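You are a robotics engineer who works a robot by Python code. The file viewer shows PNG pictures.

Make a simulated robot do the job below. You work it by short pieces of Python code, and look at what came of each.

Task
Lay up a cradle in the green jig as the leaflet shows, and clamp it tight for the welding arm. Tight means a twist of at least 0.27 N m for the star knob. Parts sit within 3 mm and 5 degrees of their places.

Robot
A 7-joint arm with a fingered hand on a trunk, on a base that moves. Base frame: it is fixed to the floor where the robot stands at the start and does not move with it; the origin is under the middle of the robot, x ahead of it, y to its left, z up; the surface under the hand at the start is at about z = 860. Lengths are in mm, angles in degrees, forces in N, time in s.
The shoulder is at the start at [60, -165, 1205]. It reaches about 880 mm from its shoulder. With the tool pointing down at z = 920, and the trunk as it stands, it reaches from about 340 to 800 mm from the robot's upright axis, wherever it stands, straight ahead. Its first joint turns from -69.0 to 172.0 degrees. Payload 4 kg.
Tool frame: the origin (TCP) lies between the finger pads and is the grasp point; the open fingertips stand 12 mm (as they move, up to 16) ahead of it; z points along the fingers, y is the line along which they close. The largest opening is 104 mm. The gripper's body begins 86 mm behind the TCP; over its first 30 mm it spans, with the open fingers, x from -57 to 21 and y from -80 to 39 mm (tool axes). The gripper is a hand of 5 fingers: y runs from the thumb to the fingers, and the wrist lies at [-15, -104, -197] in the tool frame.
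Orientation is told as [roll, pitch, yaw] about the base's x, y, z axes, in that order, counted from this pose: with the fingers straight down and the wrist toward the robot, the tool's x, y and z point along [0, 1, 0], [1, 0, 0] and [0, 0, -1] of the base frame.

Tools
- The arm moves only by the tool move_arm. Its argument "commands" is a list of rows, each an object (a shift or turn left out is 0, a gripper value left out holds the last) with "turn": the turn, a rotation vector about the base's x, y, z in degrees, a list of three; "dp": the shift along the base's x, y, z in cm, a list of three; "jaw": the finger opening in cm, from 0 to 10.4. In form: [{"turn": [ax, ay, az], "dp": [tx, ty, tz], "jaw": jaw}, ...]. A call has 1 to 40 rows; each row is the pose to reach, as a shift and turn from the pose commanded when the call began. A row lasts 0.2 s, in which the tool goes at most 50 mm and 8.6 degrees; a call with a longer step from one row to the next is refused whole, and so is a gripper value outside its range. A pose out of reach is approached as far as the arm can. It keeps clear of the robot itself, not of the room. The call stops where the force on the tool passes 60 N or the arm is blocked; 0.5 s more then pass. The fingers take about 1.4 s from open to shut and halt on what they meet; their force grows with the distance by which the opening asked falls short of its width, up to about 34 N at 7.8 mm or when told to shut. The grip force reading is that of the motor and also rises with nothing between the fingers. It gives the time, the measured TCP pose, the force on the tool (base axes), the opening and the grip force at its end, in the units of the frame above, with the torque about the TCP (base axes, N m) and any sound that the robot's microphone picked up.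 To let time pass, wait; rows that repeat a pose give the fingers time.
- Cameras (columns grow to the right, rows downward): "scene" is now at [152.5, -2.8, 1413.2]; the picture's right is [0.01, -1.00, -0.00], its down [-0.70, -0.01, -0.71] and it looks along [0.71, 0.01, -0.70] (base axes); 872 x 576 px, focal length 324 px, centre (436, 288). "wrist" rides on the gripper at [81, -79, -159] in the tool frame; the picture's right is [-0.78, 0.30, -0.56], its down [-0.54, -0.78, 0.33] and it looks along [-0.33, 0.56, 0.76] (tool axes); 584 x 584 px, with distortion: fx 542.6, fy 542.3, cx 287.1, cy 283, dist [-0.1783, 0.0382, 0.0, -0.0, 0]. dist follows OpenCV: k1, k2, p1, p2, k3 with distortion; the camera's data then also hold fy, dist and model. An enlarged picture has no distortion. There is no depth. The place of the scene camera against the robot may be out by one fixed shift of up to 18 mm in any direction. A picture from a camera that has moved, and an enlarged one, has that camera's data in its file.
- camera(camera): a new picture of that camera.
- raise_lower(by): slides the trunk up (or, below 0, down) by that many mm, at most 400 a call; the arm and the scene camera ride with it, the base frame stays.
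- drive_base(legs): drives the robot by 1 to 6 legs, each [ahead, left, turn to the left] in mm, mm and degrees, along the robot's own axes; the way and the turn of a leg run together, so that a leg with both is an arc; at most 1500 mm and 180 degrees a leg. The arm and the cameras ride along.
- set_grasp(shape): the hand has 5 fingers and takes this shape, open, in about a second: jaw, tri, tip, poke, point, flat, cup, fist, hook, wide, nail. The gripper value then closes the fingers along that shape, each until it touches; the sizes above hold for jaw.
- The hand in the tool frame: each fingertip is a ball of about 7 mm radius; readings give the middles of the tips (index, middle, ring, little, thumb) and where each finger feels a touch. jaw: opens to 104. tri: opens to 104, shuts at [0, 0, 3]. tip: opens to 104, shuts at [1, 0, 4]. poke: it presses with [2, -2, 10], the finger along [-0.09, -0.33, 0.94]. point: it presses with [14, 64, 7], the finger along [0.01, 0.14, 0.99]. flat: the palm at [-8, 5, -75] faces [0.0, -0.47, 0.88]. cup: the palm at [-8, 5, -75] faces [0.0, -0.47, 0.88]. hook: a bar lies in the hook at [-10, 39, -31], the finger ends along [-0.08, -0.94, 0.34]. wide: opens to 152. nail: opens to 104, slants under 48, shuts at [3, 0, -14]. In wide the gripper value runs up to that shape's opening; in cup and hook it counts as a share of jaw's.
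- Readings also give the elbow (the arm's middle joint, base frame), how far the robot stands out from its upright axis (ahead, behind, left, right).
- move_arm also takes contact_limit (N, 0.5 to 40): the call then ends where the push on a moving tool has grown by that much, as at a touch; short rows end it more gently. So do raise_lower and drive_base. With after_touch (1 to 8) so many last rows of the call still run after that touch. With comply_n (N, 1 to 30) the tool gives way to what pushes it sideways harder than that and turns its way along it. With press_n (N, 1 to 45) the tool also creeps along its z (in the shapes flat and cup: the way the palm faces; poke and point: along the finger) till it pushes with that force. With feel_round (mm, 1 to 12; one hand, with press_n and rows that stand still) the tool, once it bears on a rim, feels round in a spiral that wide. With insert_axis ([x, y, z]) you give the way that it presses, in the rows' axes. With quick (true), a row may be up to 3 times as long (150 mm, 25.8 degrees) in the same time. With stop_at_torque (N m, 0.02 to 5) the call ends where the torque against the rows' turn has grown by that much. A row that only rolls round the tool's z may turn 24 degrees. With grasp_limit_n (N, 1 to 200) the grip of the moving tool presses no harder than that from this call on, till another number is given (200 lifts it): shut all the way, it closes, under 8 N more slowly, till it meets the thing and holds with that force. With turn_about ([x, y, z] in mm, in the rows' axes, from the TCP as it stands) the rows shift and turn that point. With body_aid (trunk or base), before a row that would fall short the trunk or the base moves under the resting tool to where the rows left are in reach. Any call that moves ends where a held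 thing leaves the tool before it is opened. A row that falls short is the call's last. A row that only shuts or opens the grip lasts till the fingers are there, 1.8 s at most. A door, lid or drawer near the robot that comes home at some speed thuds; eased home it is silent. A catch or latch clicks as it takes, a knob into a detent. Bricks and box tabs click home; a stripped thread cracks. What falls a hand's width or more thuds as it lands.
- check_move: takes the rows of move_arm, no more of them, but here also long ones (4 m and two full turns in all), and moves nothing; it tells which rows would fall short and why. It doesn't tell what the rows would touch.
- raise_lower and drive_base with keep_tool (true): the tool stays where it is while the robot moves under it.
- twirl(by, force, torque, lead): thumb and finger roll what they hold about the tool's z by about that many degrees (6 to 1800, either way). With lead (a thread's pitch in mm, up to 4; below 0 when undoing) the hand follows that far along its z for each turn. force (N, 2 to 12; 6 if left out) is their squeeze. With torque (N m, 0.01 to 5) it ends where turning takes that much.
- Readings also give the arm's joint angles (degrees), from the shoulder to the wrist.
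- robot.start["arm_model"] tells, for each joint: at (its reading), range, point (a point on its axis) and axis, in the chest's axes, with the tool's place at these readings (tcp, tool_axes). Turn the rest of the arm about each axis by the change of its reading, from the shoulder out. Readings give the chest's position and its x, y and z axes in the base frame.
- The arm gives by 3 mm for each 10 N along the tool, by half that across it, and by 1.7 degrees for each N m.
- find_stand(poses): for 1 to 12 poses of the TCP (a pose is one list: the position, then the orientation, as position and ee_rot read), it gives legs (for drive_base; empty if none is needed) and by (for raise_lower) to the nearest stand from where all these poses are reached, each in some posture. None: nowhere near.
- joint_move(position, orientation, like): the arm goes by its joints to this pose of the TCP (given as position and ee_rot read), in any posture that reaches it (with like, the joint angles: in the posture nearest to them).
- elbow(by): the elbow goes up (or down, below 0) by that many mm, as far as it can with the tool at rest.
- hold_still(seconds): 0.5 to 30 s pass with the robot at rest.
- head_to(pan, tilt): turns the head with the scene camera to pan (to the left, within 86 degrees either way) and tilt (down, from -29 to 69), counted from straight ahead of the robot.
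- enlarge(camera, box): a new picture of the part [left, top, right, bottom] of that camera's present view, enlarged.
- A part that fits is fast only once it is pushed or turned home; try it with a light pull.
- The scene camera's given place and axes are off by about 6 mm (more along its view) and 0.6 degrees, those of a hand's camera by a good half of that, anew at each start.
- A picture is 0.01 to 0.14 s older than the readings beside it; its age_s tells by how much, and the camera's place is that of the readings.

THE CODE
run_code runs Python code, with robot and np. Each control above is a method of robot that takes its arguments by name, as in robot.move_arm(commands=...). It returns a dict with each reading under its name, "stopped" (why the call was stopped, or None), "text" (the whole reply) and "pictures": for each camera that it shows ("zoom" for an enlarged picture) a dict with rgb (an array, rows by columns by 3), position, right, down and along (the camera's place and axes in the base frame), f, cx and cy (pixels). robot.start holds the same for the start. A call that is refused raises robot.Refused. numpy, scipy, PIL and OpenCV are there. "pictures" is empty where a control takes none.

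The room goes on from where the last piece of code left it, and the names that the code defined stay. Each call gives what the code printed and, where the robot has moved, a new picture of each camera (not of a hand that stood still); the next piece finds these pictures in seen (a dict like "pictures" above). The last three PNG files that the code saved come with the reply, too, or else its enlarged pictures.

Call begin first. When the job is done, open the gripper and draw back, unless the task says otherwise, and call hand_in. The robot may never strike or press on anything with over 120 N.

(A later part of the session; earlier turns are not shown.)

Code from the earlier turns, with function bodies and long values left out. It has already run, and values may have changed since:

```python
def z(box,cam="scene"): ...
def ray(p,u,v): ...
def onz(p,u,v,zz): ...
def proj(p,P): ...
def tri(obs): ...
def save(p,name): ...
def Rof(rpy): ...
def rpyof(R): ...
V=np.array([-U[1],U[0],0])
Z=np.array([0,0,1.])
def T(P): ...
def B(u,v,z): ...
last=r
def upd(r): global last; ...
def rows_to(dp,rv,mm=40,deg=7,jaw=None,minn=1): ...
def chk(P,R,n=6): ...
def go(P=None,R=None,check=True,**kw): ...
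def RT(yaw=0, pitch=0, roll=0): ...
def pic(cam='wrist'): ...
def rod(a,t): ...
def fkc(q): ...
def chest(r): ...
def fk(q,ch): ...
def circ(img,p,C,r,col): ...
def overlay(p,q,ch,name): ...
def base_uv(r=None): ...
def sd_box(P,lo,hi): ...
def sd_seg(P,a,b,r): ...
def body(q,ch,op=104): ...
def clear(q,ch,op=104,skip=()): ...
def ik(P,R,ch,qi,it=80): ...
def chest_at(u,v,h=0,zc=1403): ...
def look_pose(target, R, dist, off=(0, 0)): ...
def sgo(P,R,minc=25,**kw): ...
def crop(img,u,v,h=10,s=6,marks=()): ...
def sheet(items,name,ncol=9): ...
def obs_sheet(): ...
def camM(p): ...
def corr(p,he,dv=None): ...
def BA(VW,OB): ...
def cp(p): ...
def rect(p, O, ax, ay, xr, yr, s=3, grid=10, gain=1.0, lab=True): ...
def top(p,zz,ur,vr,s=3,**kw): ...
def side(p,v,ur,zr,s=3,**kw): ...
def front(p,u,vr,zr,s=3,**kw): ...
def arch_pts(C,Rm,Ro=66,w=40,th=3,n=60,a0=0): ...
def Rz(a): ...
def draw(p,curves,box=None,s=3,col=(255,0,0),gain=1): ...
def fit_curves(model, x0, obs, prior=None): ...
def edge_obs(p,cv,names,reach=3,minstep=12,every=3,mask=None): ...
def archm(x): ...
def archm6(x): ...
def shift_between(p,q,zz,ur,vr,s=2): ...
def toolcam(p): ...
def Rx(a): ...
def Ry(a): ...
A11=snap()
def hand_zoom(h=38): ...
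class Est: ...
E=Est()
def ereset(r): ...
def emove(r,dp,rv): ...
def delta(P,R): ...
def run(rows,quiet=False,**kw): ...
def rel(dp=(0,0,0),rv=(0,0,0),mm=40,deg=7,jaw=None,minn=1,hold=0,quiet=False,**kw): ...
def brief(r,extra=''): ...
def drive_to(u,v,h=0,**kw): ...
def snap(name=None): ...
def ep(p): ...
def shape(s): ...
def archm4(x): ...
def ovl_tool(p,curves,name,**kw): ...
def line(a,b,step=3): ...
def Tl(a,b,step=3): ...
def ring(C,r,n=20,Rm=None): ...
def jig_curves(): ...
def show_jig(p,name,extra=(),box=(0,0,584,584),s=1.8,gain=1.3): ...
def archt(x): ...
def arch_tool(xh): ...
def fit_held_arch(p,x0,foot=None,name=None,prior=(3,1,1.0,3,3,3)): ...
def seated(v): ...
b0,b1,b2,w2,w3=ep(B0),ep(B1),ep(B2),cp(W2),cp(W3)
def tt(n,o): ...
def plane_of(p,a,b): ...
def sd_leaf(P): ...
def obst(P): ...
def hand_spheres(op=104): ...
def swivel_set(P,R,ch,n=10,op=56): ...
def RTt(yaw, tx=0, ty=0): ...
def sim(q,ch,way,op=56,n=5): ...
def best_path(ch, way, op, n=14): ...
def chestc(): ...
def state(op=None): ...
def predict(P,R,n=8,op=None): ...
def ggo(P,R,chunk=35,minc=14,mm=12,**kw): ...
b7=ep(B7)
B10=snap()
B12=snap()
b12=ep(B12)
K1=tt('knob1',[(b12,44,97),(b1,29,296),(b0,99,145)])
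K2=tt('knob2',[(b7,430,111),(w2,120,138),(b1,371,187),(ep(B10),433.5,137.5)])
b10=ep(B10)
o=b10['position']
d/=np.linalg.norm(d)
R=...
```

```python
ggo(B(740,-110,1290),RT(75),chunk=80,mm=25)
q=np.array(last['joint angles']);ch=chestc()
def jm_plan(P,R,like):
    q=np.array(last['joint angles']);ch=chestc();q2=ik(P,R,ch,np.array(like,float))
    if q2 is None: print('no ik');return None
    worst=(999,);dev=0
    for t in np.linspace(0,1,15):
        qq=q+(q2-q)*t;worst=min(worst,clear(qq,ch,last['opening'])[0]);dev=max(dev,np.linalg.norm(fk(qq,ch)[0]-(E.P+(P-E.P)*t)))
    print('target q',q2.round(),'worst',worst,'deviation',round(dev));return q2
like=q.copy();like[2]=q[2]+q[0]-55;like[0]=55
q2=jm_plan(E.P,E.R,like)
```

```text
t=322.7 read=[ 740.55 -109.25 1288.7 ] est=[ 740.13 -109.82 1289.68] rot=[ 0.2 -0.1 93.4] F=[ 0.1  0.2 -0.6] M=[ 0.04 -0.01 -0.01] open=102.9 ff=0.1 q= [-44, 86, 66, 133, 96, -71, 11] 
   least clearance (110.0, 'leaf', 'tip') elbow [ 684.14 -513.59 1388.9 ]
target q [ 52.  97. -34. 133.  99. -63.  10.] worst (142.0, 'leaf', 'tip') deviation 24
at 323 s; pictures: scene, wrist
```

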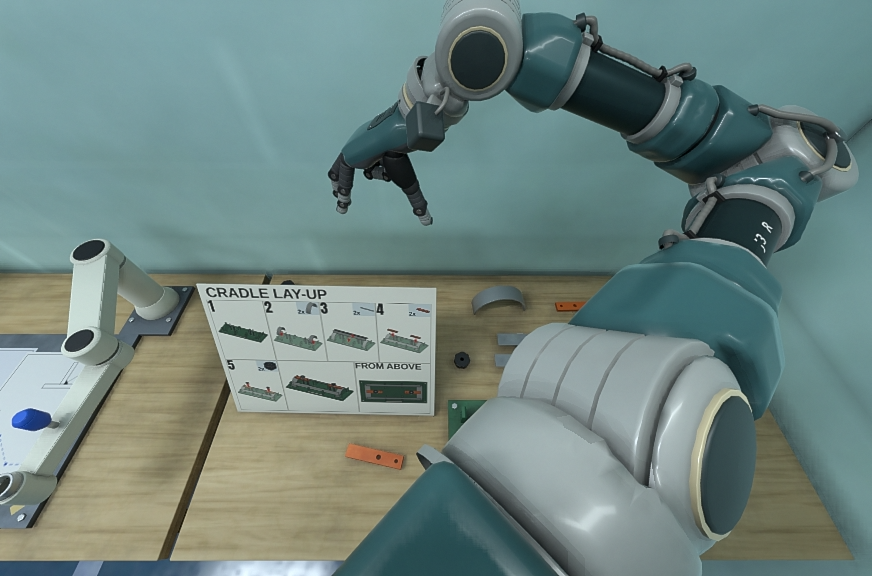

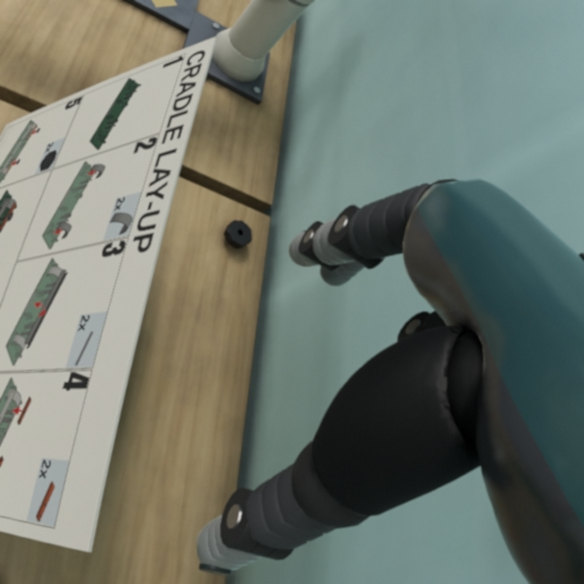

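```python
B13=snap()
def jm(P,R,q2):
    r=upd(robot.joint_move(position=[float(x) for x in P],orientation=[float(x) for x in rpyof(R)],like=[float(x) for x in q2]));ereset(r);brief(r);state();return r
jm(E.P,E.R,q2)
drive_to(275,-55,60)
robot.head_to(pan=-45,tilt=55);state()
print(T(onz(ep(B13),239,231,883)))
R=RTt(100,0,-14)
for way in ([(B(840,60,1270),RT(98)),(B(860,60,1000),RT(98)),(B(885,150,930),R),(B(905,218,880),R)],
            [(B(820,-200,1270),RT(98)),(B(850,-230,1100),RT(98)),(B(865,-200,950),RT(98)),(B(885,150,930),R),(B(905,218,880),R)]):
    for x in sim(np.array(last['joint angles']),chestc(),way,op=52): print('  ',x)
    print()
```

```text
t=328.1 read=[ 740.04 -109.19 1290.6 ] est=[ 740.04 -109.19 1290.6 ] rot=[ 0.   0.  93.4] F=[-0.6 -0.5 -0.1] M=[ 0.03  0.03 -0.02] open=102.9 ff=0.0 q= [-68, 85, 84, 134, 93, -67, 11] 
clear [(143.0, 'leaf', 'tip'), (163.0, 'wall', 'ring'), (190.0, 'stand', 'tip'), (325.0, 'side', 'upper')] elbow [ 678.65 -519.99 1412.6 ] q [-68.  85.  84. 134.  93. -67.  11.]
t=330.5 read=[ 694.18  148.65 1293.  ] est=[ 694.18  148.65 1293.  ] rot=[ -0.1  -0.2 108.4] F=[-0.2  0.1 -0.2] M=[ 0.   -0.01 -0.02] open=102.9 ff=0.1 q= [-67, 85, 84, 134, 94, -67, 11] 
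base [277.39 -51.08  59.9 ] [459.0, 240.0, 240.0, 579.0]
clear [(148.0, 'leaf', 'tip'), (161.0, 'wall', 'upper'), (191.0, 'stand', 'tip'), (264.0, 'scara', 'tip')] elbow [ 742.9  -262.33 1410.6 ] q [-67.  85.  84. 134.  94. -67.  11.]
[904.65 217.   883.  ]
   ([(41.0, 'wall', 'wrist'), (136.0, 'leaf', 'tip')], [-66, 75, 80, 108, 109, -74, -35], [713, -309, 1384])
   ([(29.0, 'wall', 'wrist'), (33.0, 'leaf', 'cam')], [-63, 89, 24, 92, 137, -28, -76], [754, -250, 1400])
   None

   ([(66.0, 'wall', 'wrist'), (134.0, 'leaf', 'tip')], [-65, 46, 97, 101, 113, -103, -62], [577, -393, 1325])
   ([(41.0, 'wall', 'wrist'), (87.0, 'leaf', 'tip')], [-57, 42, 73, 88, 103, -91, -84], [563, -381, 1280])
   ([(29.0, 'wall', 'wrist'), (93.0, 'leaf', 'cam')], [-42, 42, 50, 72, 96, -79, -96], [586, -339, 1228])
   ([(-32.0, 'leaf', 'fore'), (11.0, 'stand', 'fore')], [-3, 42, 6, 82, 66, -54, -64], [656, -194, 1163])
   ([(-45.0, 'leaf', 'fore'), (-2.0, 'stand', 'fore')], [14, 34, -2, 62, 64, -50, -72], [665, -107, 1149])
at 331 s; pictures: scene, wrist
```

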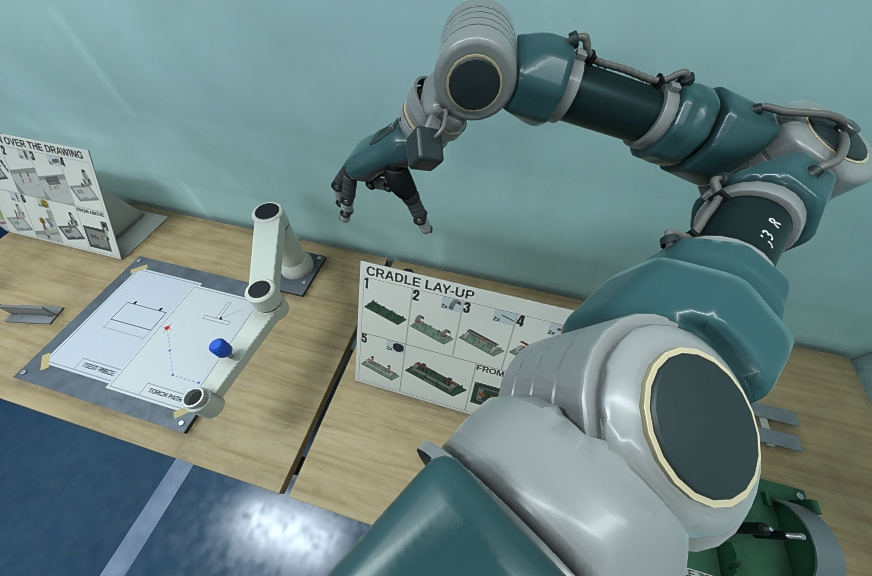

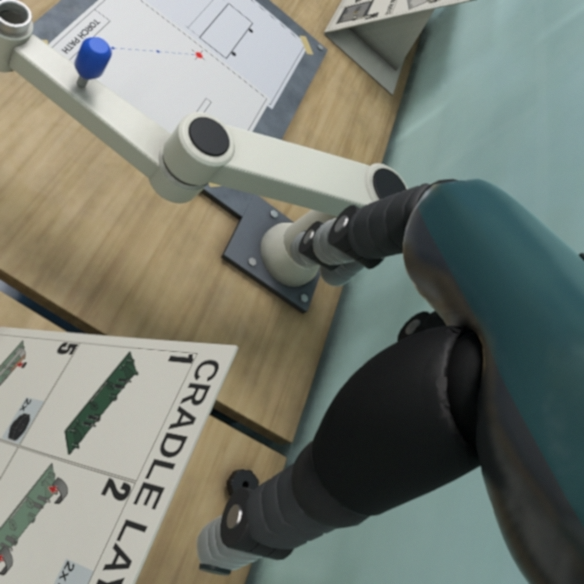

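```python
B14=snap();tt('topL',[(ep(B14),237,345),(ep(B13),215,37),(cp(A11),412,125)])
R=RTt(100,0,-14)
cands=[]
for P1,R1 in ((B(790,300,1300),RT(98)),(B(800,250,1290),RT(98)),(B(740,330,1300),RT(90))):
  for like in ([80,70,-90,90,110,-50,-30],[60,65,-60,90,110,-50,-30]):
    q2=jm_plan(P1,R1,like)
    if q2 is None: continue
    way=[(B(860,170,1230),RT(100)),(B(865,170,1000),RT(100)),(B(890,190,930),R),(B(905,217,880),R)]
    for x in sim(q2,chestc(),way,op=52): print('  ',x)
```

```text
topL [ 736.67  234.93 1129.53] [1.42, 1.47, 2.03]
target q [ 97.  68. -86.  96. 100. -64. -10.] worst (90.0, 'wall', 'wrist') deviation 35
   ([(18.0, 'wall', 'wrist'), (135.0, 'leaf', 'tip')], [90, 87, -88, 98, 110, -60, -35], [767, -225, 1418])
   ([(16.0, 'wall', 'wrist'), (40.0, 'leaf', 'cam')], [67, 76, -101, 84, 127, -30, -61], [783, -172, 1374])
   ([(21.0, 'wall', 'wrist'), (32.0, 'leaf', 'cam')], [60, 68, -103, 78, 122, -11, -66], [784, -137, 1341])
   ([(18.0, 'wall', 'ring'), (29.0, 'table', 'th')], [48, 58, -89, 62, 131, -16, -80], [769, -101, 1286])
target q [ 80.  66. -63.  96.  93. -72.  -9.] worst (86.0, 'wall', 'wrist') deviation 53
   ([(18.0, 'wall', 'wrist'), (135.0, 'leaf', 'tip')], [67, 87, -64, 98, 109, -61, -34], [767, -225, 1411])
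   ([(16.0, 'wall', 'wrist'), (40.0, 'leaf', 'cam')], [48, 76, -77, 84, 117, -34, -56], [776, -183, 1352])
   ([(20.0, 'wall', 'wrist'), (32.0, 'leaf', 'cam')], [45, 69, -81, 78, 106, -16, -56], [774, -154, 1318])
   ([(18.0, 'wall', 'ring'), (29.0, 'table', 'th')], [39, 57, -74, 62, 115, -20, -72], [760, -113, 1267])
target q [ 96.  76. -85. 102. 102. -64. -13.] worst (80.0, 'wall', 'wrist') deviation 24
   ([(18.0, 'wall', 'wrist'), (135.0, 'leaf', 'tip')], [90, 87, -88, 98, 110, -60, -35], [767, -225, 1418])
   ([(16.0, 'wall', 'wrist'), (40.0, 'leaf', 'cam')], [67, 76, -101, 84, 127, -30, -61], [783, -172, 1374])
   ([(21.0, 'wall', 'wrist'), (32.0, 'leaf', 'cam')], [60, 68, -103, 78, 122, -11, -66], [784, -137, 1341])
   ([(18.0, 'wall', 'ring'), (29.0, 'table', 'th')], [48, 58, -89, 62, 131, -16, -80], [769, -101, 1286])
target q [ 75.  74. -61. 102.  97. -70. -12.] worst (80.0, 'wall', 'wrist') deviation 26
   ([(18.0, 'wall', 'wrist'), (135.0, 'leaf', 'tip')], [66, 87, -63, 98, 109, -61, -34], [767, -225, 1410])
   ([(16.0, 'wall', 'wrist'), (40.0, 'leaf', 'cam')], [47, 76, -76, 84, 117, -34, -56], [776, -183, 1352])
   ([(20.0, 'wall', 'wrist'), (32.0, 'leaf', 'cam')], [44, 69, -81, 78, 105, -17, -55], [774, -155, 1316])
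   ([(18.0, 'wall', 'ring'), (29.0, 'table', 'th')], [39, 57, -73, 62, 115, -20, -71], [759, -113, 1266])
target q [ 99.  63. -88. 103.  89. -63.  12.] worst (111.0, 'wall', 'upper') deviation 44
   ([(18.0, 'wall', 'wrist'), (129.0, 'leaf', 'tip')], [91, 87, -89, 98, 110, -60, -35], [767, -225, 1418])
   ([(16.0, 'wall', 'wrist'), (40.0, 'leaf', 'cam')], [68, 76, -102, 84, 127, -29, -61], [783, -171, 1375])
   ([(21.0, 'wall', 'wrist'), (32.0, 'leaf', 'cam')], [60, 68, -104, 78, 123, -11, -67], [784, -136, 1342])
   ([(18.0, 'wall', 'ring'), (29.0, 'table', 'th')], [48, 58, -90, 62, 132, -15, -81], [769, -100, 1287])
target q [ 83.  61. -67. 103.  83. -71.  11.] worst (112.0, 'wall', 'upper') deviation 64
   ([(18.0, 'wall', 'wrist'), (129.0, 'leaf', 'tip')], [69, 87, -67, 98, 109, -61, -34], [767, -225, 1411])
   ([(16.0, 'wall', 'wrist'), (40.0, 'leaf', 'cam')], [50, 76, -79, 84, 118, -33, -57], [777, -182, 1355])
   ([(20.0, 'wall', 'wrist'), (32.0, 'leaf', 'cam')], [46, 69, -84, 78, 107, -16, -56], [775, -152, 1320])
   ([(18.0, 'wall', 'ring'), (29.0, 'table', 'th')], [40, 58, -75, 62, 117, -19, -72], [761, -112, 1269])
at 332 s; pictures: scene, wrist
```

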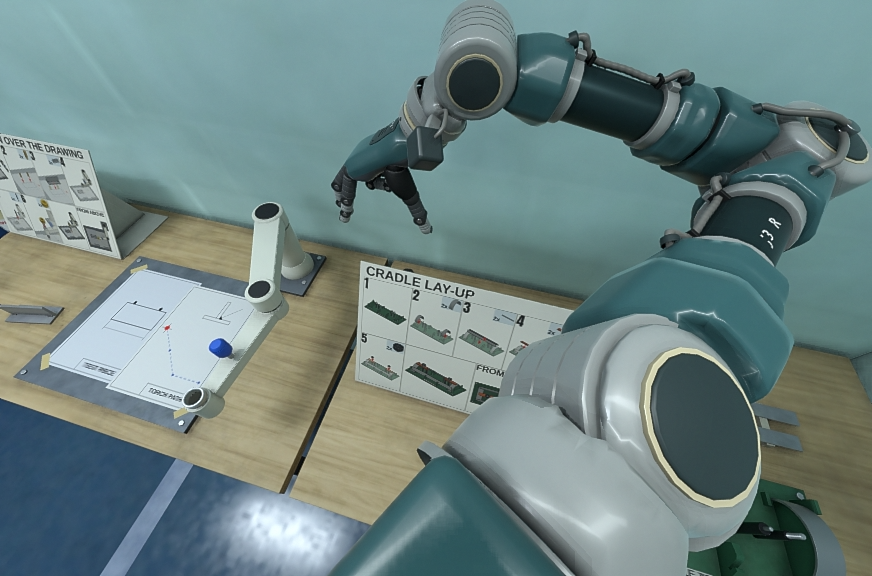

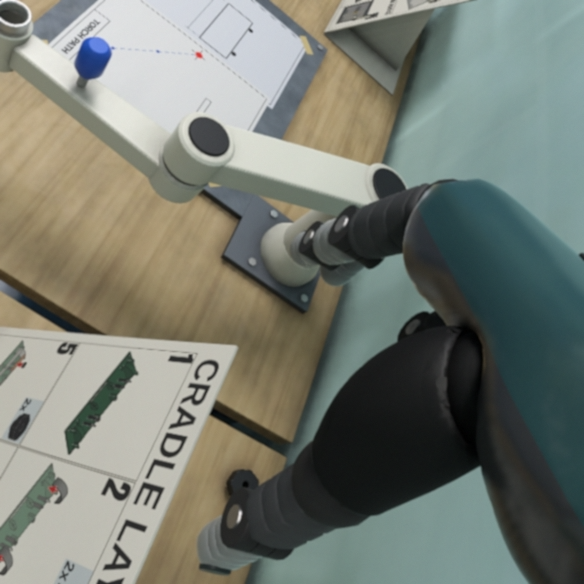

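```python
P1,R1=B(740,330,1300),RT(90)
q2=jm_plan(P1,R1,[99,63,-88,103,89,-63,12])
jm(P1,R1,q2)
R=RTt(100,0,-14)
way=[(B(850,200,1230),RT(98)),(B(857,190,960),RT(98)),(B(888,200,925),R),(B(905,217,880),R)]
for x in sim(np.array(last['joint angles']),chestc(),way,op=52): print('  ',x)
```

```text
target q [ 99.  63. -88. 103.  89. -63.  12.] worst (111.0, 'wall', 'upper') deviation 44
t=337.9 read=[ 739.23  331.03 1301.9 ] est=[ 739.23  331.03 1301.9 ] rot=[  0.2  -0.1 108.5] F=[-0.4 -0.1 -0.3] M=[-0.03  0.    0.  ] open=102.9 ff=0.1 q= [98, 64, -86, 104, 89, -64, 12] 
clear [(113.0, 'wall', 'upper'), (157.0, 'leaf', 'tip'), (196.0, 'scara', 'tip'), (226.0, 'stand', 'tip')] elbow [ 787.55  -86.56 1443.6 ] q [ 98.  64. -86. 104.  89. -64.  12.]
   ([(31.0, 'wall', 'wrist'), (125.0, 'leaf', 'tip')], [89, 84, -87, 98, 107, -59, -28], [773, -204, 1415])
   ([(27.0, 'leaf', 'cam'), (28.0, 'wall', 'wrist')], [60, 71, -98, 80, 127, -25, -60], [783, -146, 1349])
   ([(30.0, 'leaf', 'cam'), (31.0, 'wall', 'wrist')], [58, 67, -101, 77, 119, -11, -63], [782, -130, 1334])
   ([(18.0, 'wall', 'ring'), (29.0, 'table', 'th')], [47, 59, -87, 62, 129, -16, -79], [768, -102, 1283])
at 338 s; pictures: scene, wrist
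```

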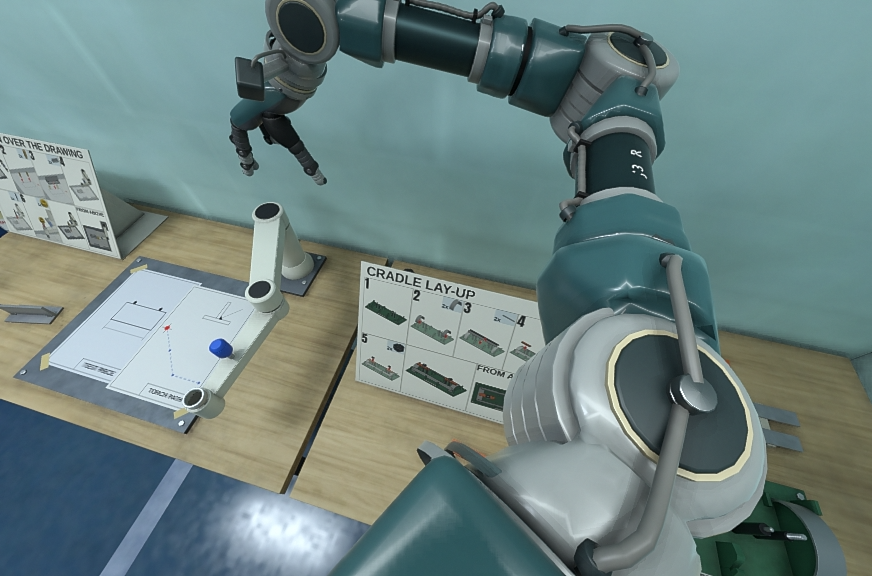

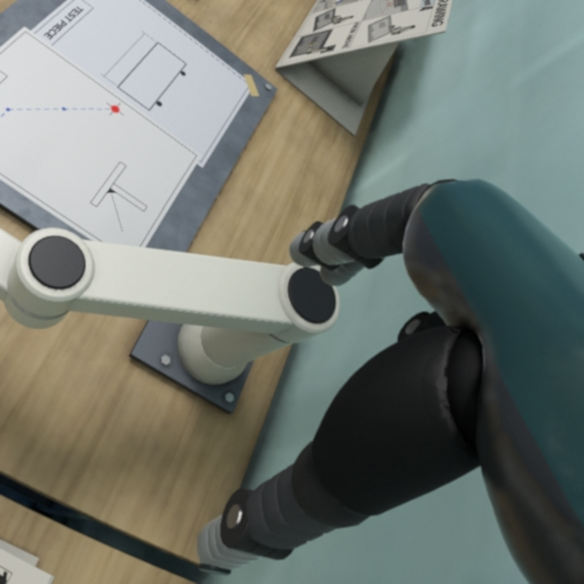

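```python
rel(jaw=54,hold=1)
ggo(B(790,250,1280),RT(96),chunk=60,mm=20)
ggo(B(852,220,1180),RT(98),chunk=40,mm=15)
ggo(B(859,195,1020),RT(98),chunk=40,mm=12)
ggo(B(860,190,950),RT(98),chunk=35,mm=6,contact_limit=4)
B15=snap();state()
```

```text
t=339.5 read=[ 739.04  331.41 1301.8 ] est=[ 739.23  331.03 1301.9 ] rot=[  0.2  -0.1 108.5] F=[-0.3 -0.3  0. ] M=[-0.02  0.    0.05] open=53.2 ff=0.0 | mean force: [-0.08, -0.06, 0.05] q= [98, 63, -86, 104, 89, -64, 12] 
t=343.0 read=[ 789.73  249.02 1280.5 ] est=[ 789.9   249.65 1280.18] rot=[  0.    0.1 114.2] F=[0.6 0.6 0.1] M=[-0.03  0.03  0.02] open=53.8 ff=0.1 q= [94, 77, -83, 105, 98, -63, -8] 
   least clearance (95.0, 'wall', 'wrist') elbow [ 779.27 -168.61 1425.2 ]
t=347.0 read=[ 851.87  221.63 1180.8 ] est=[ 851.98  220.28 1180.14] rot=[ -0.3   0.  116.5] F=[-0.5 -0.1  0.8] M=[-0.02 -0.01  0.  ] open=53.8 ff=0.1 q= [81, 80, -86, 95, 105, -52, -29] 
   least clearance (30.0, 'wall', 'wrist') elbow [ 774.15 -183.46 1405.7 ]
t=352.4 read=[ 859.01  196.73 1021.2 ] est=[ 859.    195.24 1020.16] rot=[ -0.3   0.  116.5] F=[-0.2  0.3  0. ] M=[ 0.   -0.03  0.01] open=53.8 ff=0.1 q= [68, 76, -97, 86, 116, -30, -48] 
   least clearance (25.0, 'wall', 'wrist') elbow [ 776.13 -166.94 1376.6 ]
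t=356.7 read=[860.17 190.02 949.2 ] est=[860.02 190.   949.9 ] rot=[  0.5   0.1 116.4] F=[-0.7 -0.7 -0.1] M=[ 0.01  0.   -0.01] open=53.8 ff=0.1 q= [56, 70, -93, 77, 127, -26, -62] 
   least clearance (24.0, 'wall', 'wrist') elbow [ 776.2  -140.32 1342.  ]
clear [(25.0, 'wall', 'wrist'), (33.0, 'leaf', 'cam'), (65.0, 'stand', 'cam'), (100.0, 'table', 'th')] elbow [ 774.18 -142.6  1336.7 ] q [ 56.  70. -93.  77. 127. -26. -62.]
at 357 s; pictures: scene, wrist
```

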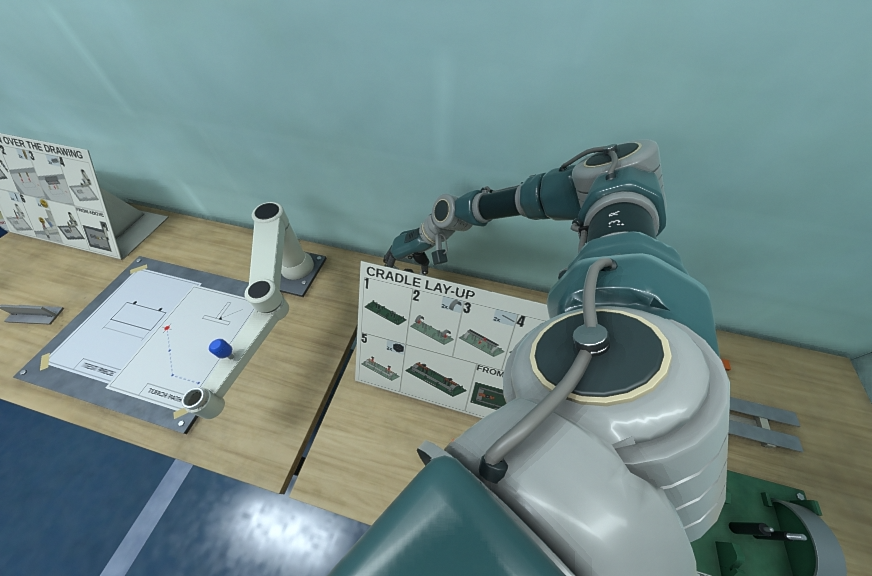

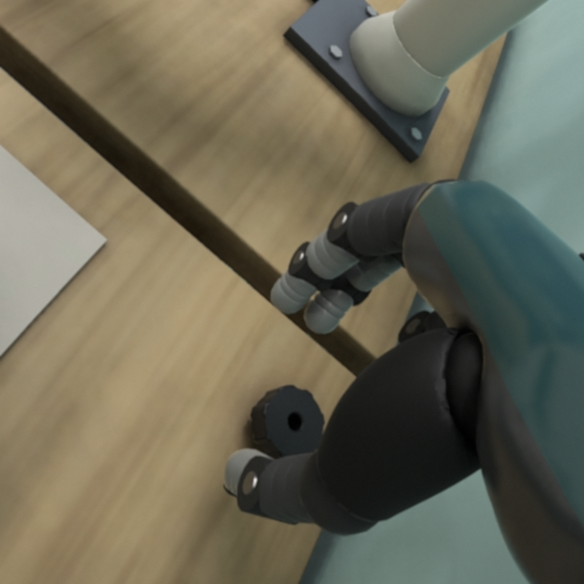

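```python
b15=ep(B15)
K2=tt('knob2',[(b15,294,421),(b7,430,111),(ep(B13),239,231),(w2,120,138)]);print(T(onz(b15,294,421,883)))
R=RTt(100,0,-14);Pk=np.array([K2[0],K2[1],876])-R@np.array([0,0,3.5])
print(T(Pk))
ggo(Pk+B(-12,-5,45),R,chunk=25,mm=6,contact_limit=4,minc=12)
ggo(Pk+B(-4,0,22),R,chunk=25,mm=4,contact_limit=3,minc=12)
B16=snap();print(T(onz(ep(B16),300,400,883)))
img=B16['rgb'].copy()
save(draw(ep(B16),[ring(K2,18,30),ring(K2,4,10)],s=5),'a.png')
```

```text
knob2 [903.79 213.16 887.21] [1.67, 0.38, 1.47, 0.36]
[907.45 214.52 883.  ]
[902.95 213.01 879.4 ]
t=360.8 read=[888.9  208.43 924.7 ] est=[890.68 208.07 924.44] rot=[-13.7  -0.2 118. ] F=[ 0.   1.  -0.3] M=[0.   0.01 0.02] open=53.8 ff=0.1 q= [56, 66, -97, 75, 116, -13, -61] 
   least clearance (32.0, 'wall', 'ring') elbow [ 773.5  -124.26 1328.3 ]
t=362.7 read=[897.33 213.23 902.  ] est=[898.75 213.04 901.47] rot=[-13.7  -0.2 118. ] F=[-0.9 -0.4 -0.6] M=[-0.04 -0.03 -0.02] open=53.8 ff=0.0 q= [52, 62, -93, 69, 125, -14, -72] 
   least clearance (24.0, 'wall', 'ring') elbow [ 772.94 -112.27 1308.7 ]
[928.24 228.08 883.  ]
at 363 s; pictures: scene, wrist, a.png
```

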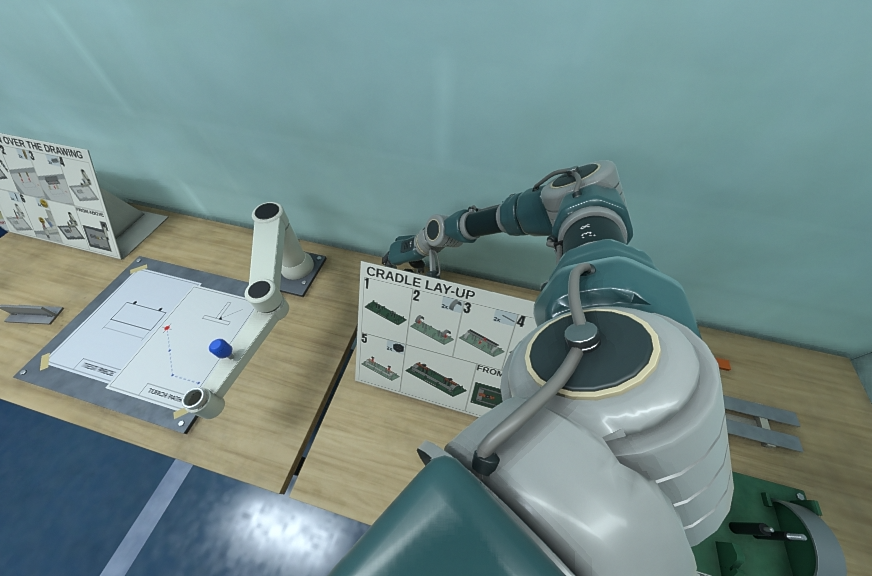

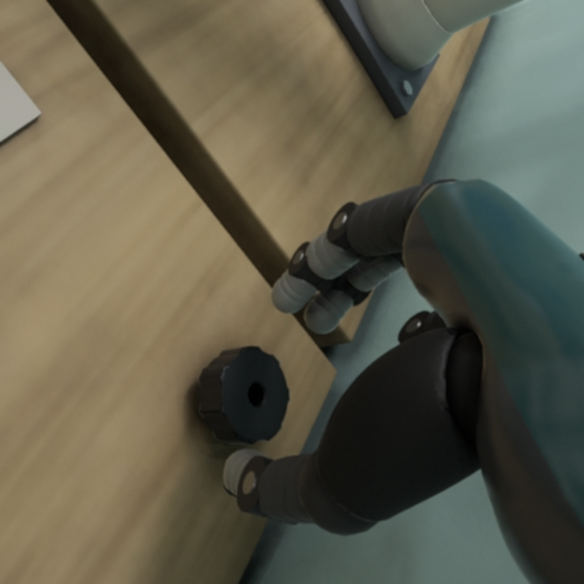

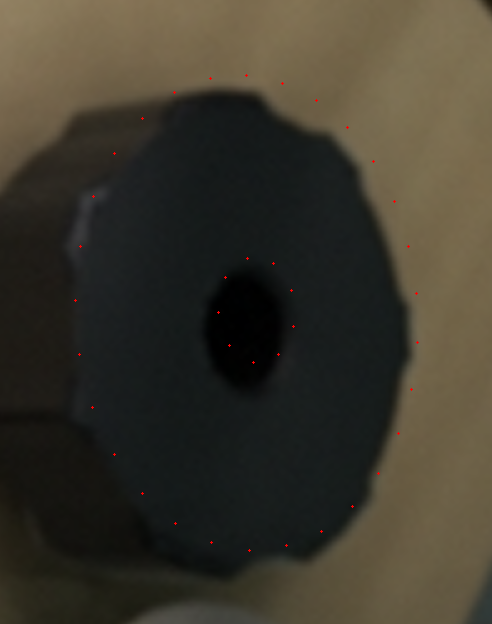

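```python
K2=tt('knob2',[(b15,294,421),(b7,430,111),(ep(B16),256,393.5),(w2,120,138)])
Pk=np.array([K2[0],K2[1],878])-R@np.array([0,0,3.5])-V*0.7
ggo(Pk,R,chunk=25,mm=3,contact_limit=3,minc=12)
r=run([dict(jaw=j/10) for j in (46,40,28,28,28)],grasp_limit_n=5);print(r['fingertips'])
r=run([dict(jaw=2.5)]*2,grasp_limit_n=9)
ggo(E.P+B(-3,0,15),R,mm=4,minc=12)
B17=snap()
```

```text
knob2 [903.84 212.03 887.66] [1.1, 0.35, 0.83, 1.1]
t=364.9 read=[902.56 210.87 881.1 ] est=[902.96 211.14 881.36] rot=[-13.7  -0.3 118.1] F=[0.  0.4 0.3] M=[0.01 0.   0.01] open=53.8 ff=0.1 q= [46, 60, -86, 64, 128, -16, -78] 
   least clearance (20.0, 'wall', 'ring') elbow [ 764.04 -108.28 1285.7 ]
t=367.2 read=[902.46 210.9  881.5 ] est=[902.96 211.14 881.36] rot=[-13.8  -0.2 118.2] F=[0.1 0.5 0.6] M=[ 0.03 -0.01  0.02] open=32.5 ff=3.8 | mean force: [-0.13, 0.03, 0.21] | touch: [[6.1, 18.4, 5.1], [-7.7, 19.2, 4.0], None, None, [-0.2, -16.9, 3.2]] q= [46, 60, -86, 64, 128, -16, -78] 
[[8.4, 23.4, 3.1], [-8.8, 25.5, 4.2], [-25.9, -6.4, -61.2], [-35.5, -7.1, -65.6], [0.2, -22.8, 3.5]]
t=368.1 read=[902.49 210.99 881.5 ] est=[902.96 211.14 881.36] rot=[-13.8  -0.2 118.2] F=[0.4 0.7 1.1] M=[-0.03  0.   -0.01] open=31.0 ff=8.0 | mean force: [0.04, 0.03, 0.49] | touch: [[6.0, 17.7, 4.2], [-7.6, 18.6, 3.8], None, None, [-0.1, -17.0, 2.6]] q= [46, 60, -86, 64, 128, -16, -78] 
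t=369.2 read=[899.96 210.99 897.1 ] est=[899.96 211.12 896.44] rot=[-13.8  -0.2 118.2] F=[-0.8  0.1 -1. ] M=[-0.01 -0.01  0.03] open=30.8 ff=8.1 | touch: [[7.0, 17.8, 3.9], [-7.6, 18.8, 4.5], None, None, [-0.2, -17.3, 2.2]] q= [50, 62, -90, 68, 125, -15, -73] 
   least clearance (23.0, 'wall', 'ring') elbow [ 767.69 -112.86 1301.1 ]
at 370 s; pictures: scene, wrist
```

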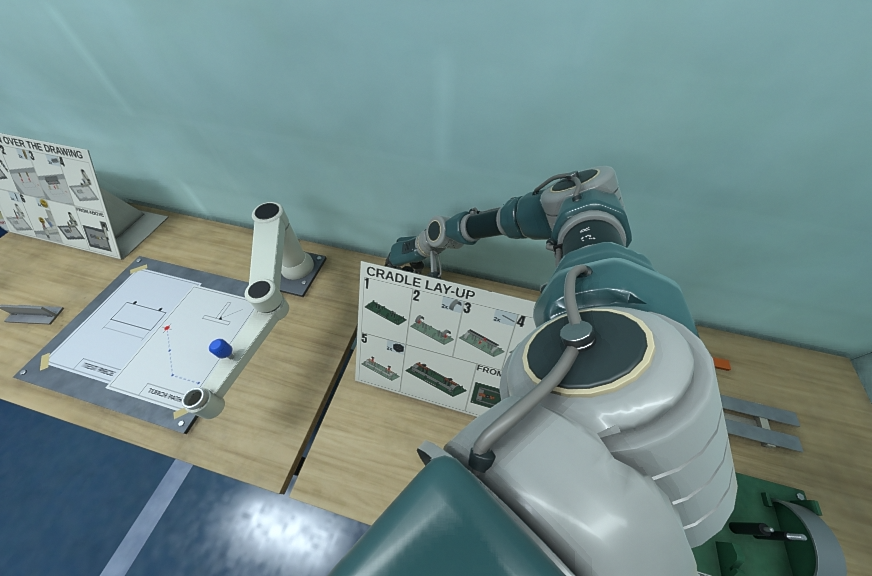

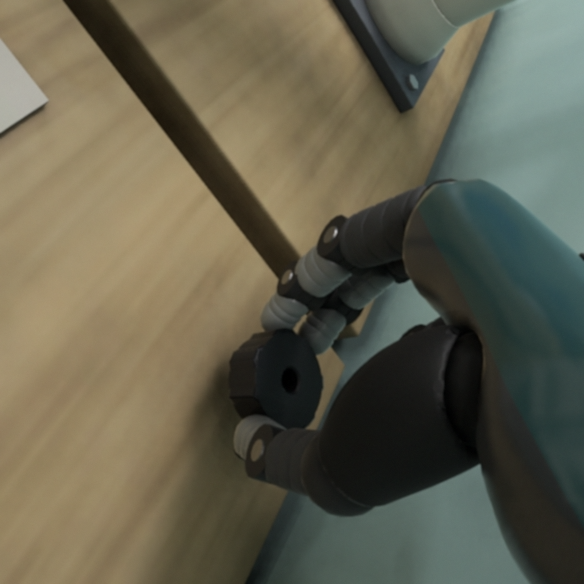

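```python
ggo(B(888,205,925),R,mm=8)
ggo(B(860,190,950),RT(98),mm=8)
ggo(B(859,195,1020),RT(98),mm=10)
ggo(B(852,220,1180),RT(98),chunk=40,mm=15)
ggo(B(760,280,1280),RT(90),chunk=60,mm=20)
ggo(B(620,250,1280),RT(90),chunk=60,mm=20)
print(last['touch'],last['stands out'])
```

```text
t=370.9 read=[888.47 204.57 925.5 ] est=[888.05 204.95 925.06] rot=[-13.8  -0.2 118.2] F=[-0.8 -0.1 -0.8] M=[ 0.04  0.02 -0.01] open=30.8 ff=7.6 | touch: [[6.6, 17.7, 3.6], [-8.1, 19.0, 3.6], None, None, [0.2, -16.7, 2.9]] q= [57, 67, -99, 76, 117, -12, -61] 
   least clearance (35.0, 'wall', 'ring') elbow [ 777.81 -125.26 1331.4 ]
t=373.3 read=[861.15 189.8  950.1 ] est=[860.15 189.97 950.01] rot=[  0.1   0.3 116.3] F=[0.4 0.3 0. ] M=[0.01 0.01 0.01] open=30.8 ff=8.0 | touch: [[7.5, 16.4, 4.1], [-7.8, 18.8, 3.7], None, None, [0.6, -17.0, 3.1]] q= [56, 70, -93, 78, 126, -26, -61] 
   least clearance (26.0, 'wall', 'wrist') elbow [ 776.74 -144.08 1343.9 ]
t=376.4 read=[ 858.92  195.49 1020.2 ] est=[ 858.99  195.06 1020.02] rot=[  0.    0.2 116.3] F=[ 1.3  0.5 -0.1] M=[-0.02  0.01  0.02] open=31.3 ff=7.9 | touch: [[7.0, 17.7, 4.1], [-8.1, 19.5, 3.6], None, None, [0.6, -16.9, 3.5]] q= [68, 76, -97, 86, 116, -31, -48] 
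   least clearance (25.0, 'wall', 'wrist') elbow [ 776.63 -163.84 1374.  ]
t=382.4 read=[ 852.48  218.69 1179.4 ] est=[ 852.06  219.84 1179.93] rot=[  0.    0.3 116.3] F=[ 0.1 -0.9 -0.5] M=[ 0.    0.02 -0.03] open=31.3 ff=7.8 | touch: [[6.4, 18.1, 3.9], [-7.7, 19.5, 4.1], None, None, [0.1, -17.5, 3.4]] q= [86, 80, -91, 95, 106, -51, -29] 
   least clearance (25.0, 'wall', 'wrist') elbow [ 774.62 -182.66 1412.9 ]
t=385.5 read=[ 758.16  280.   1281.4 ] est=[ 759.7   280.   1280.23] rot=[ -0.1  -0.2 108.4] F=[ 0.1 -0.3 -0.6] M=[-0.03 -0.03  0.  ] open=31.3 ff=7.9 | touch: [[6.3, 17.8, 4.2], [-7.5, 19.5, 4.0], None, None, [-0.9, -16.7, 3.3]] q= [97, 73, -88, 109, 90, -61, 7] 
   least clearance (64.0, 'wall', 'wrist') elbow [ 783.1  -145.55 1433.  ]
t=388.6 read=[ 620.24  248.31 1280.1 ] est=[ 620.04  249.73 1280.02] rot=[ -0.2   0.1 108.2] F=[ 0.5  0.1 -0.3] M=[-0.04  0.04 -0.04] open=31.3 ff=7.4 | touch: [[5.6, 18.4, 4.3], [-7.6, 18.6, 4.6], None, None, [-0.7, -17.2, 3.0]] q= [98, 71, -85, 133, 79, -66, 36] 
   least clearance (116.0, 'wall', 'upper') elbow [ 785.66 -129.54 1431.6 ]
[[5.6, 18.4, 4.3], [-7.6, 18.6, 4.6], None, None, [-0.7, -17.2, 3.0]] [497.0, 240.0, 240.0, 550.0]
at 389 s; pictures: scene, wrist
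```

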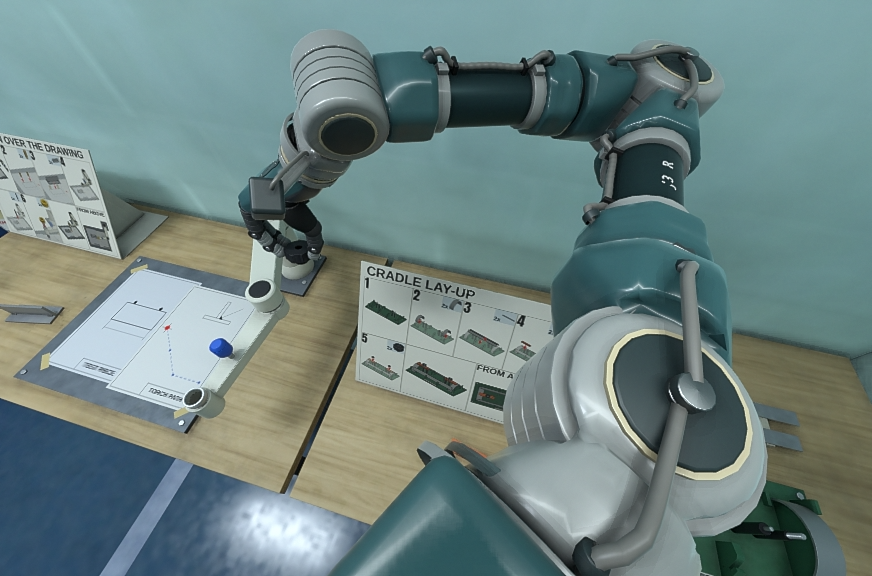

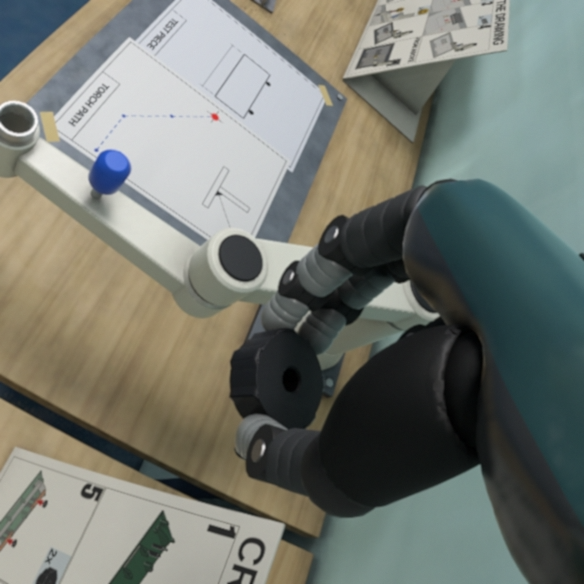

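```python
r=upd(robot.drive_base(legs=[[0,0,-60]]));ereset(r);brief(r)
drive_to(40,-150,0)
robot.head_to(pan=-15,tilt=58)
R=RTt(50,0,-14)
ggo(B(430,-140,1000),R,chunk=100,mm=30)
ggo(B(430,-140,892),R,chunk=60,mm=12)
r=rel((0,0,-14),mm=1,contact_limit=2)
B18=snap()
```

```text
t=391.7 read=[ 713.78 -195.3  1279.6 ] est=[ 713.78 -195.3  1279.6 ] rot=[-0.1  0.2 48.7] F=[ 0.2 -0.8 -0.5] M=[ 0.    0.03 -0.02] open=30.4 ff=7.9 | touch: [[7.9, 17.9, 4.8], [-9.4, 20.0, 4.2], None, None, [-0.4, -17.3, 3.1]] q= [98, 71, -85, 133, 79, -66, 36] 
t=394.1 read=[ 471.87 -294.25 1280.2 ] est=[ 471.87 -294.25 1280.2 ] rot=[-0.2  0.2 48.5] F=[ 0.1 -0.2 -0.4] M=[ 0.01 -0.02 -0.02] open=32.1 ff=7.5 | touch: [[6.0, 17.0, 4.0], [-9.4, 19.1, 2.7], None, None, [-0.6, -16.5, 3.6]] q= [98, 71, -85, 133, 79, -66, 36] 
base [  33.96 -147.95    0.3 ] [496.0, 240.0, 240.0, 551.0]
t=400.7 read=[ 428.85 -140.57 1000.2 ] est=[ 429.66 -140.17 1000.06] rot=[-14.    0.1  68.3] F=[-0.7  1.1 -0.5] M=[-0.01 -0.03 -0.02] open=30.5 ff=8.4 | touch: [[6.0, 18.4, 4.6], [-9.2, 18.8, 4.0], None, None, [0.1, -17.8, 2.9]] q= [62, 37, -107, 124, 13, -63, 54] 
   least clearance (150.0, 'table', 'th') elbow [ 347.28 -507.93 1280.6 ]
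t=403.5 read=[ 431.13 -139.74  893.3 ] est=[ 430.25 -139.94  892.29] rot=[-14.    0.1  68.3] F=[-0.4  0.4 -1. ] M=[ 0.   -0.01 -0.01] open=30.4 ff=7.5 | touch: [[5.3, 17.5, 3.4], [-9.8, 18.5, 3.5], None, None, [0.8, -17.4, 3.3]] q= [51, 33, -108, 107, 0, -53, 58] 
   least clearance (42.0, 'table', 'th') elbow [ 324.58 -484.2  1227.8 ]
t=406.8 read=[ 430.27 -138.82  881.7 ] est=[ 430.25 -139.94  881.7 ] rot=[-14.    0.1  68.4] F=[ 0.5  1.1 -0.3] M=[0.02 0.02 0.  ] open=32.8 ff=8.5 STOP: stopped in row 14: the force on the tool changed by as much as was asked; the commanded po | touch: [[5.5, 18.5, 4.2], [-8.8, 18.3, 3.3], None, None, [-0.1, -17.3, 3.1]] q= [51, 32, -109, 106, -1, -51, 59]
at 407 s; pictures: scene, wrist
```

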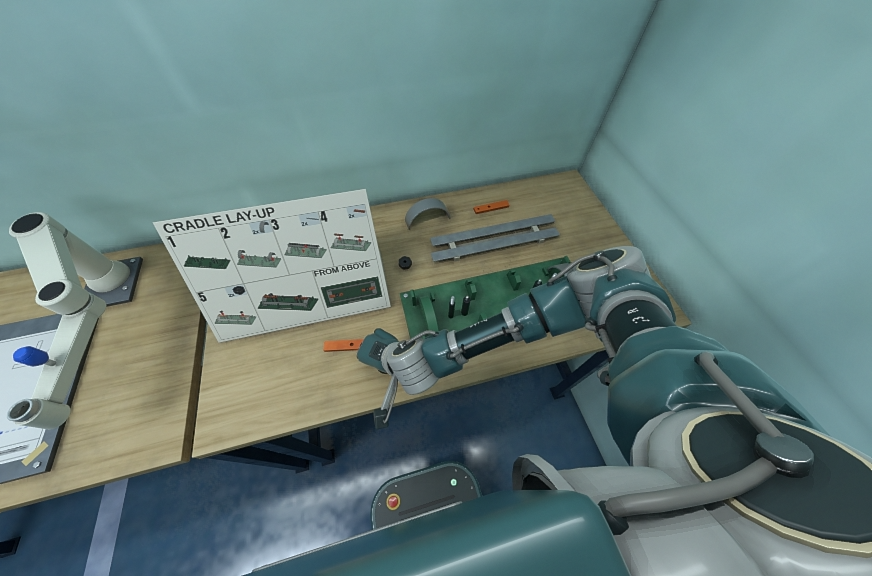

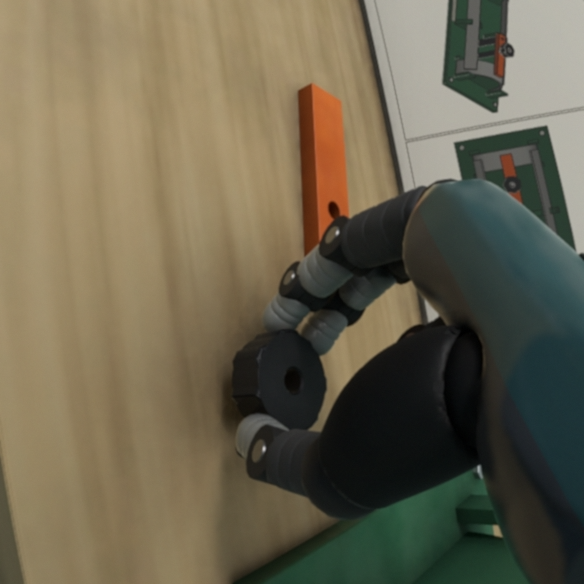

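```python
r=run([dict(jaw=j/10) for j in (36,42,50,50)])
rel((0,0,50),mm=8)
B19=snap('a.png')
ggo(B(520,-280,1100),RT(30),chunk=100,mm=30)
drive_to(230,-230,0)
robot.head_to(pan=-10,tilt=50)
b12=ep(B12)
f=[T(onz(b12,*q,860)) for q in ((67,516),(172,302))];d=f[1]-f[0];ang=np.degrees(np.arctan2(d[1],d[0]));cen=(f[0]+f[1])/2+20*np.array([d[1],-d[0],0])/np.linalg.norm(d);print(ang,cen)
R=RT(ang-90)
ggo(B(cen[0]-40,cen[1]-30,1030),R,chunk=60,mm=25,jaw=58)
B20=snap('b.png')
ggo(B(cen[0],cen[1],965),R,chunk=60,mm=15)
B21=snap()
```

```text
t=409.2 read=[ 430.84 -139.01  883.4 ] est=[ 430.25 -139.94  881.7 ] rot=[-14.    0.   68.4] F=[-0.5  0.1 -0.7] M=[-0.07  0.04 -0.03] open=49.3 ff=0.0 | mean force: [0.03, 0.1, -0.13] q= [51, 32, -109, 106, -1, -52, 59] 
t=410.9 read=[ 431.35 -139.39  933.7 ] est=[ 430.65 -139.74  932.42] rot=[-14.    0.   68.4] F=[-0.5  0.   0.1] M=[ 0.02 -0.04 -0.01] open=49.6 ff=0.1 q= [55, 35, -108, 114, 5, -57, 56] 
t=414.8 read=[ 520.32 -280.25 1100.3 ] est=[ 520.09 -280.07 1100.09] rot=[ 0.2 -0.1 48.4] F=[ 0.6  0.  -0.7] M=[-0.02  0.03 -0.02] open=49.6 ff=0.1 q= [80, 62, -102, 121, 49, -46, 46] 
   least clearance (132.0, 'leaf', 'tip') elbow [ 271.58 -605.6  1382.8 ]
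t=417.1 read=[ 717.43 -362.61 1100.  ] est=[ 717.43 -362.61 1100.  ] rot=[ 0.2  0.  48.4] F=[ 0.3 -1.  -1.1] M=[0.   0.02 0.  ] open=49.6 ff=0.0 q= [80, 62, -102, 121, 49, -46, 46] 
base [ 237.57 -234.24    0.2 ] [550.0, 240.0, 240.0, 529.0]
95.45496080248643 [ 855.66 -345.93  860.  ]
t=421.1 read=[ 814.41 -375.72 1030.7 ] est=[ 815.3  -375.87 1030.2 ] rot=[ 0.1 -0.1 23.8] F=[ 0.  -0.9 -0.5] M=[-0.02  0.03  0.01] open=56.0 ff=0.0 q= [71, 48, -98, 100, 37, -52, 68] 
   least clearance (88.0, 'wall', 'f') elbow [ 522.55 -636.89 1336.6 ]
t=423.9 read=[ 855.52 -346.97  966.6 ] est=[ 855.63 -346.15  965.34] rot=[ 0.2  0.  23.5] F=[ 0.1  0.2 -0.1] M=[0.   0.05 0.  ] open=56.0 ff=0.1 q= [67, 36, -99, 82, 35, -45, 69] 
   least clearance (48.0, 'wall', 'f') elbow [ 554.56 -584.38 1300.8 ]
at 424 s; pictures: scene, wrist, a.png, b.png
```

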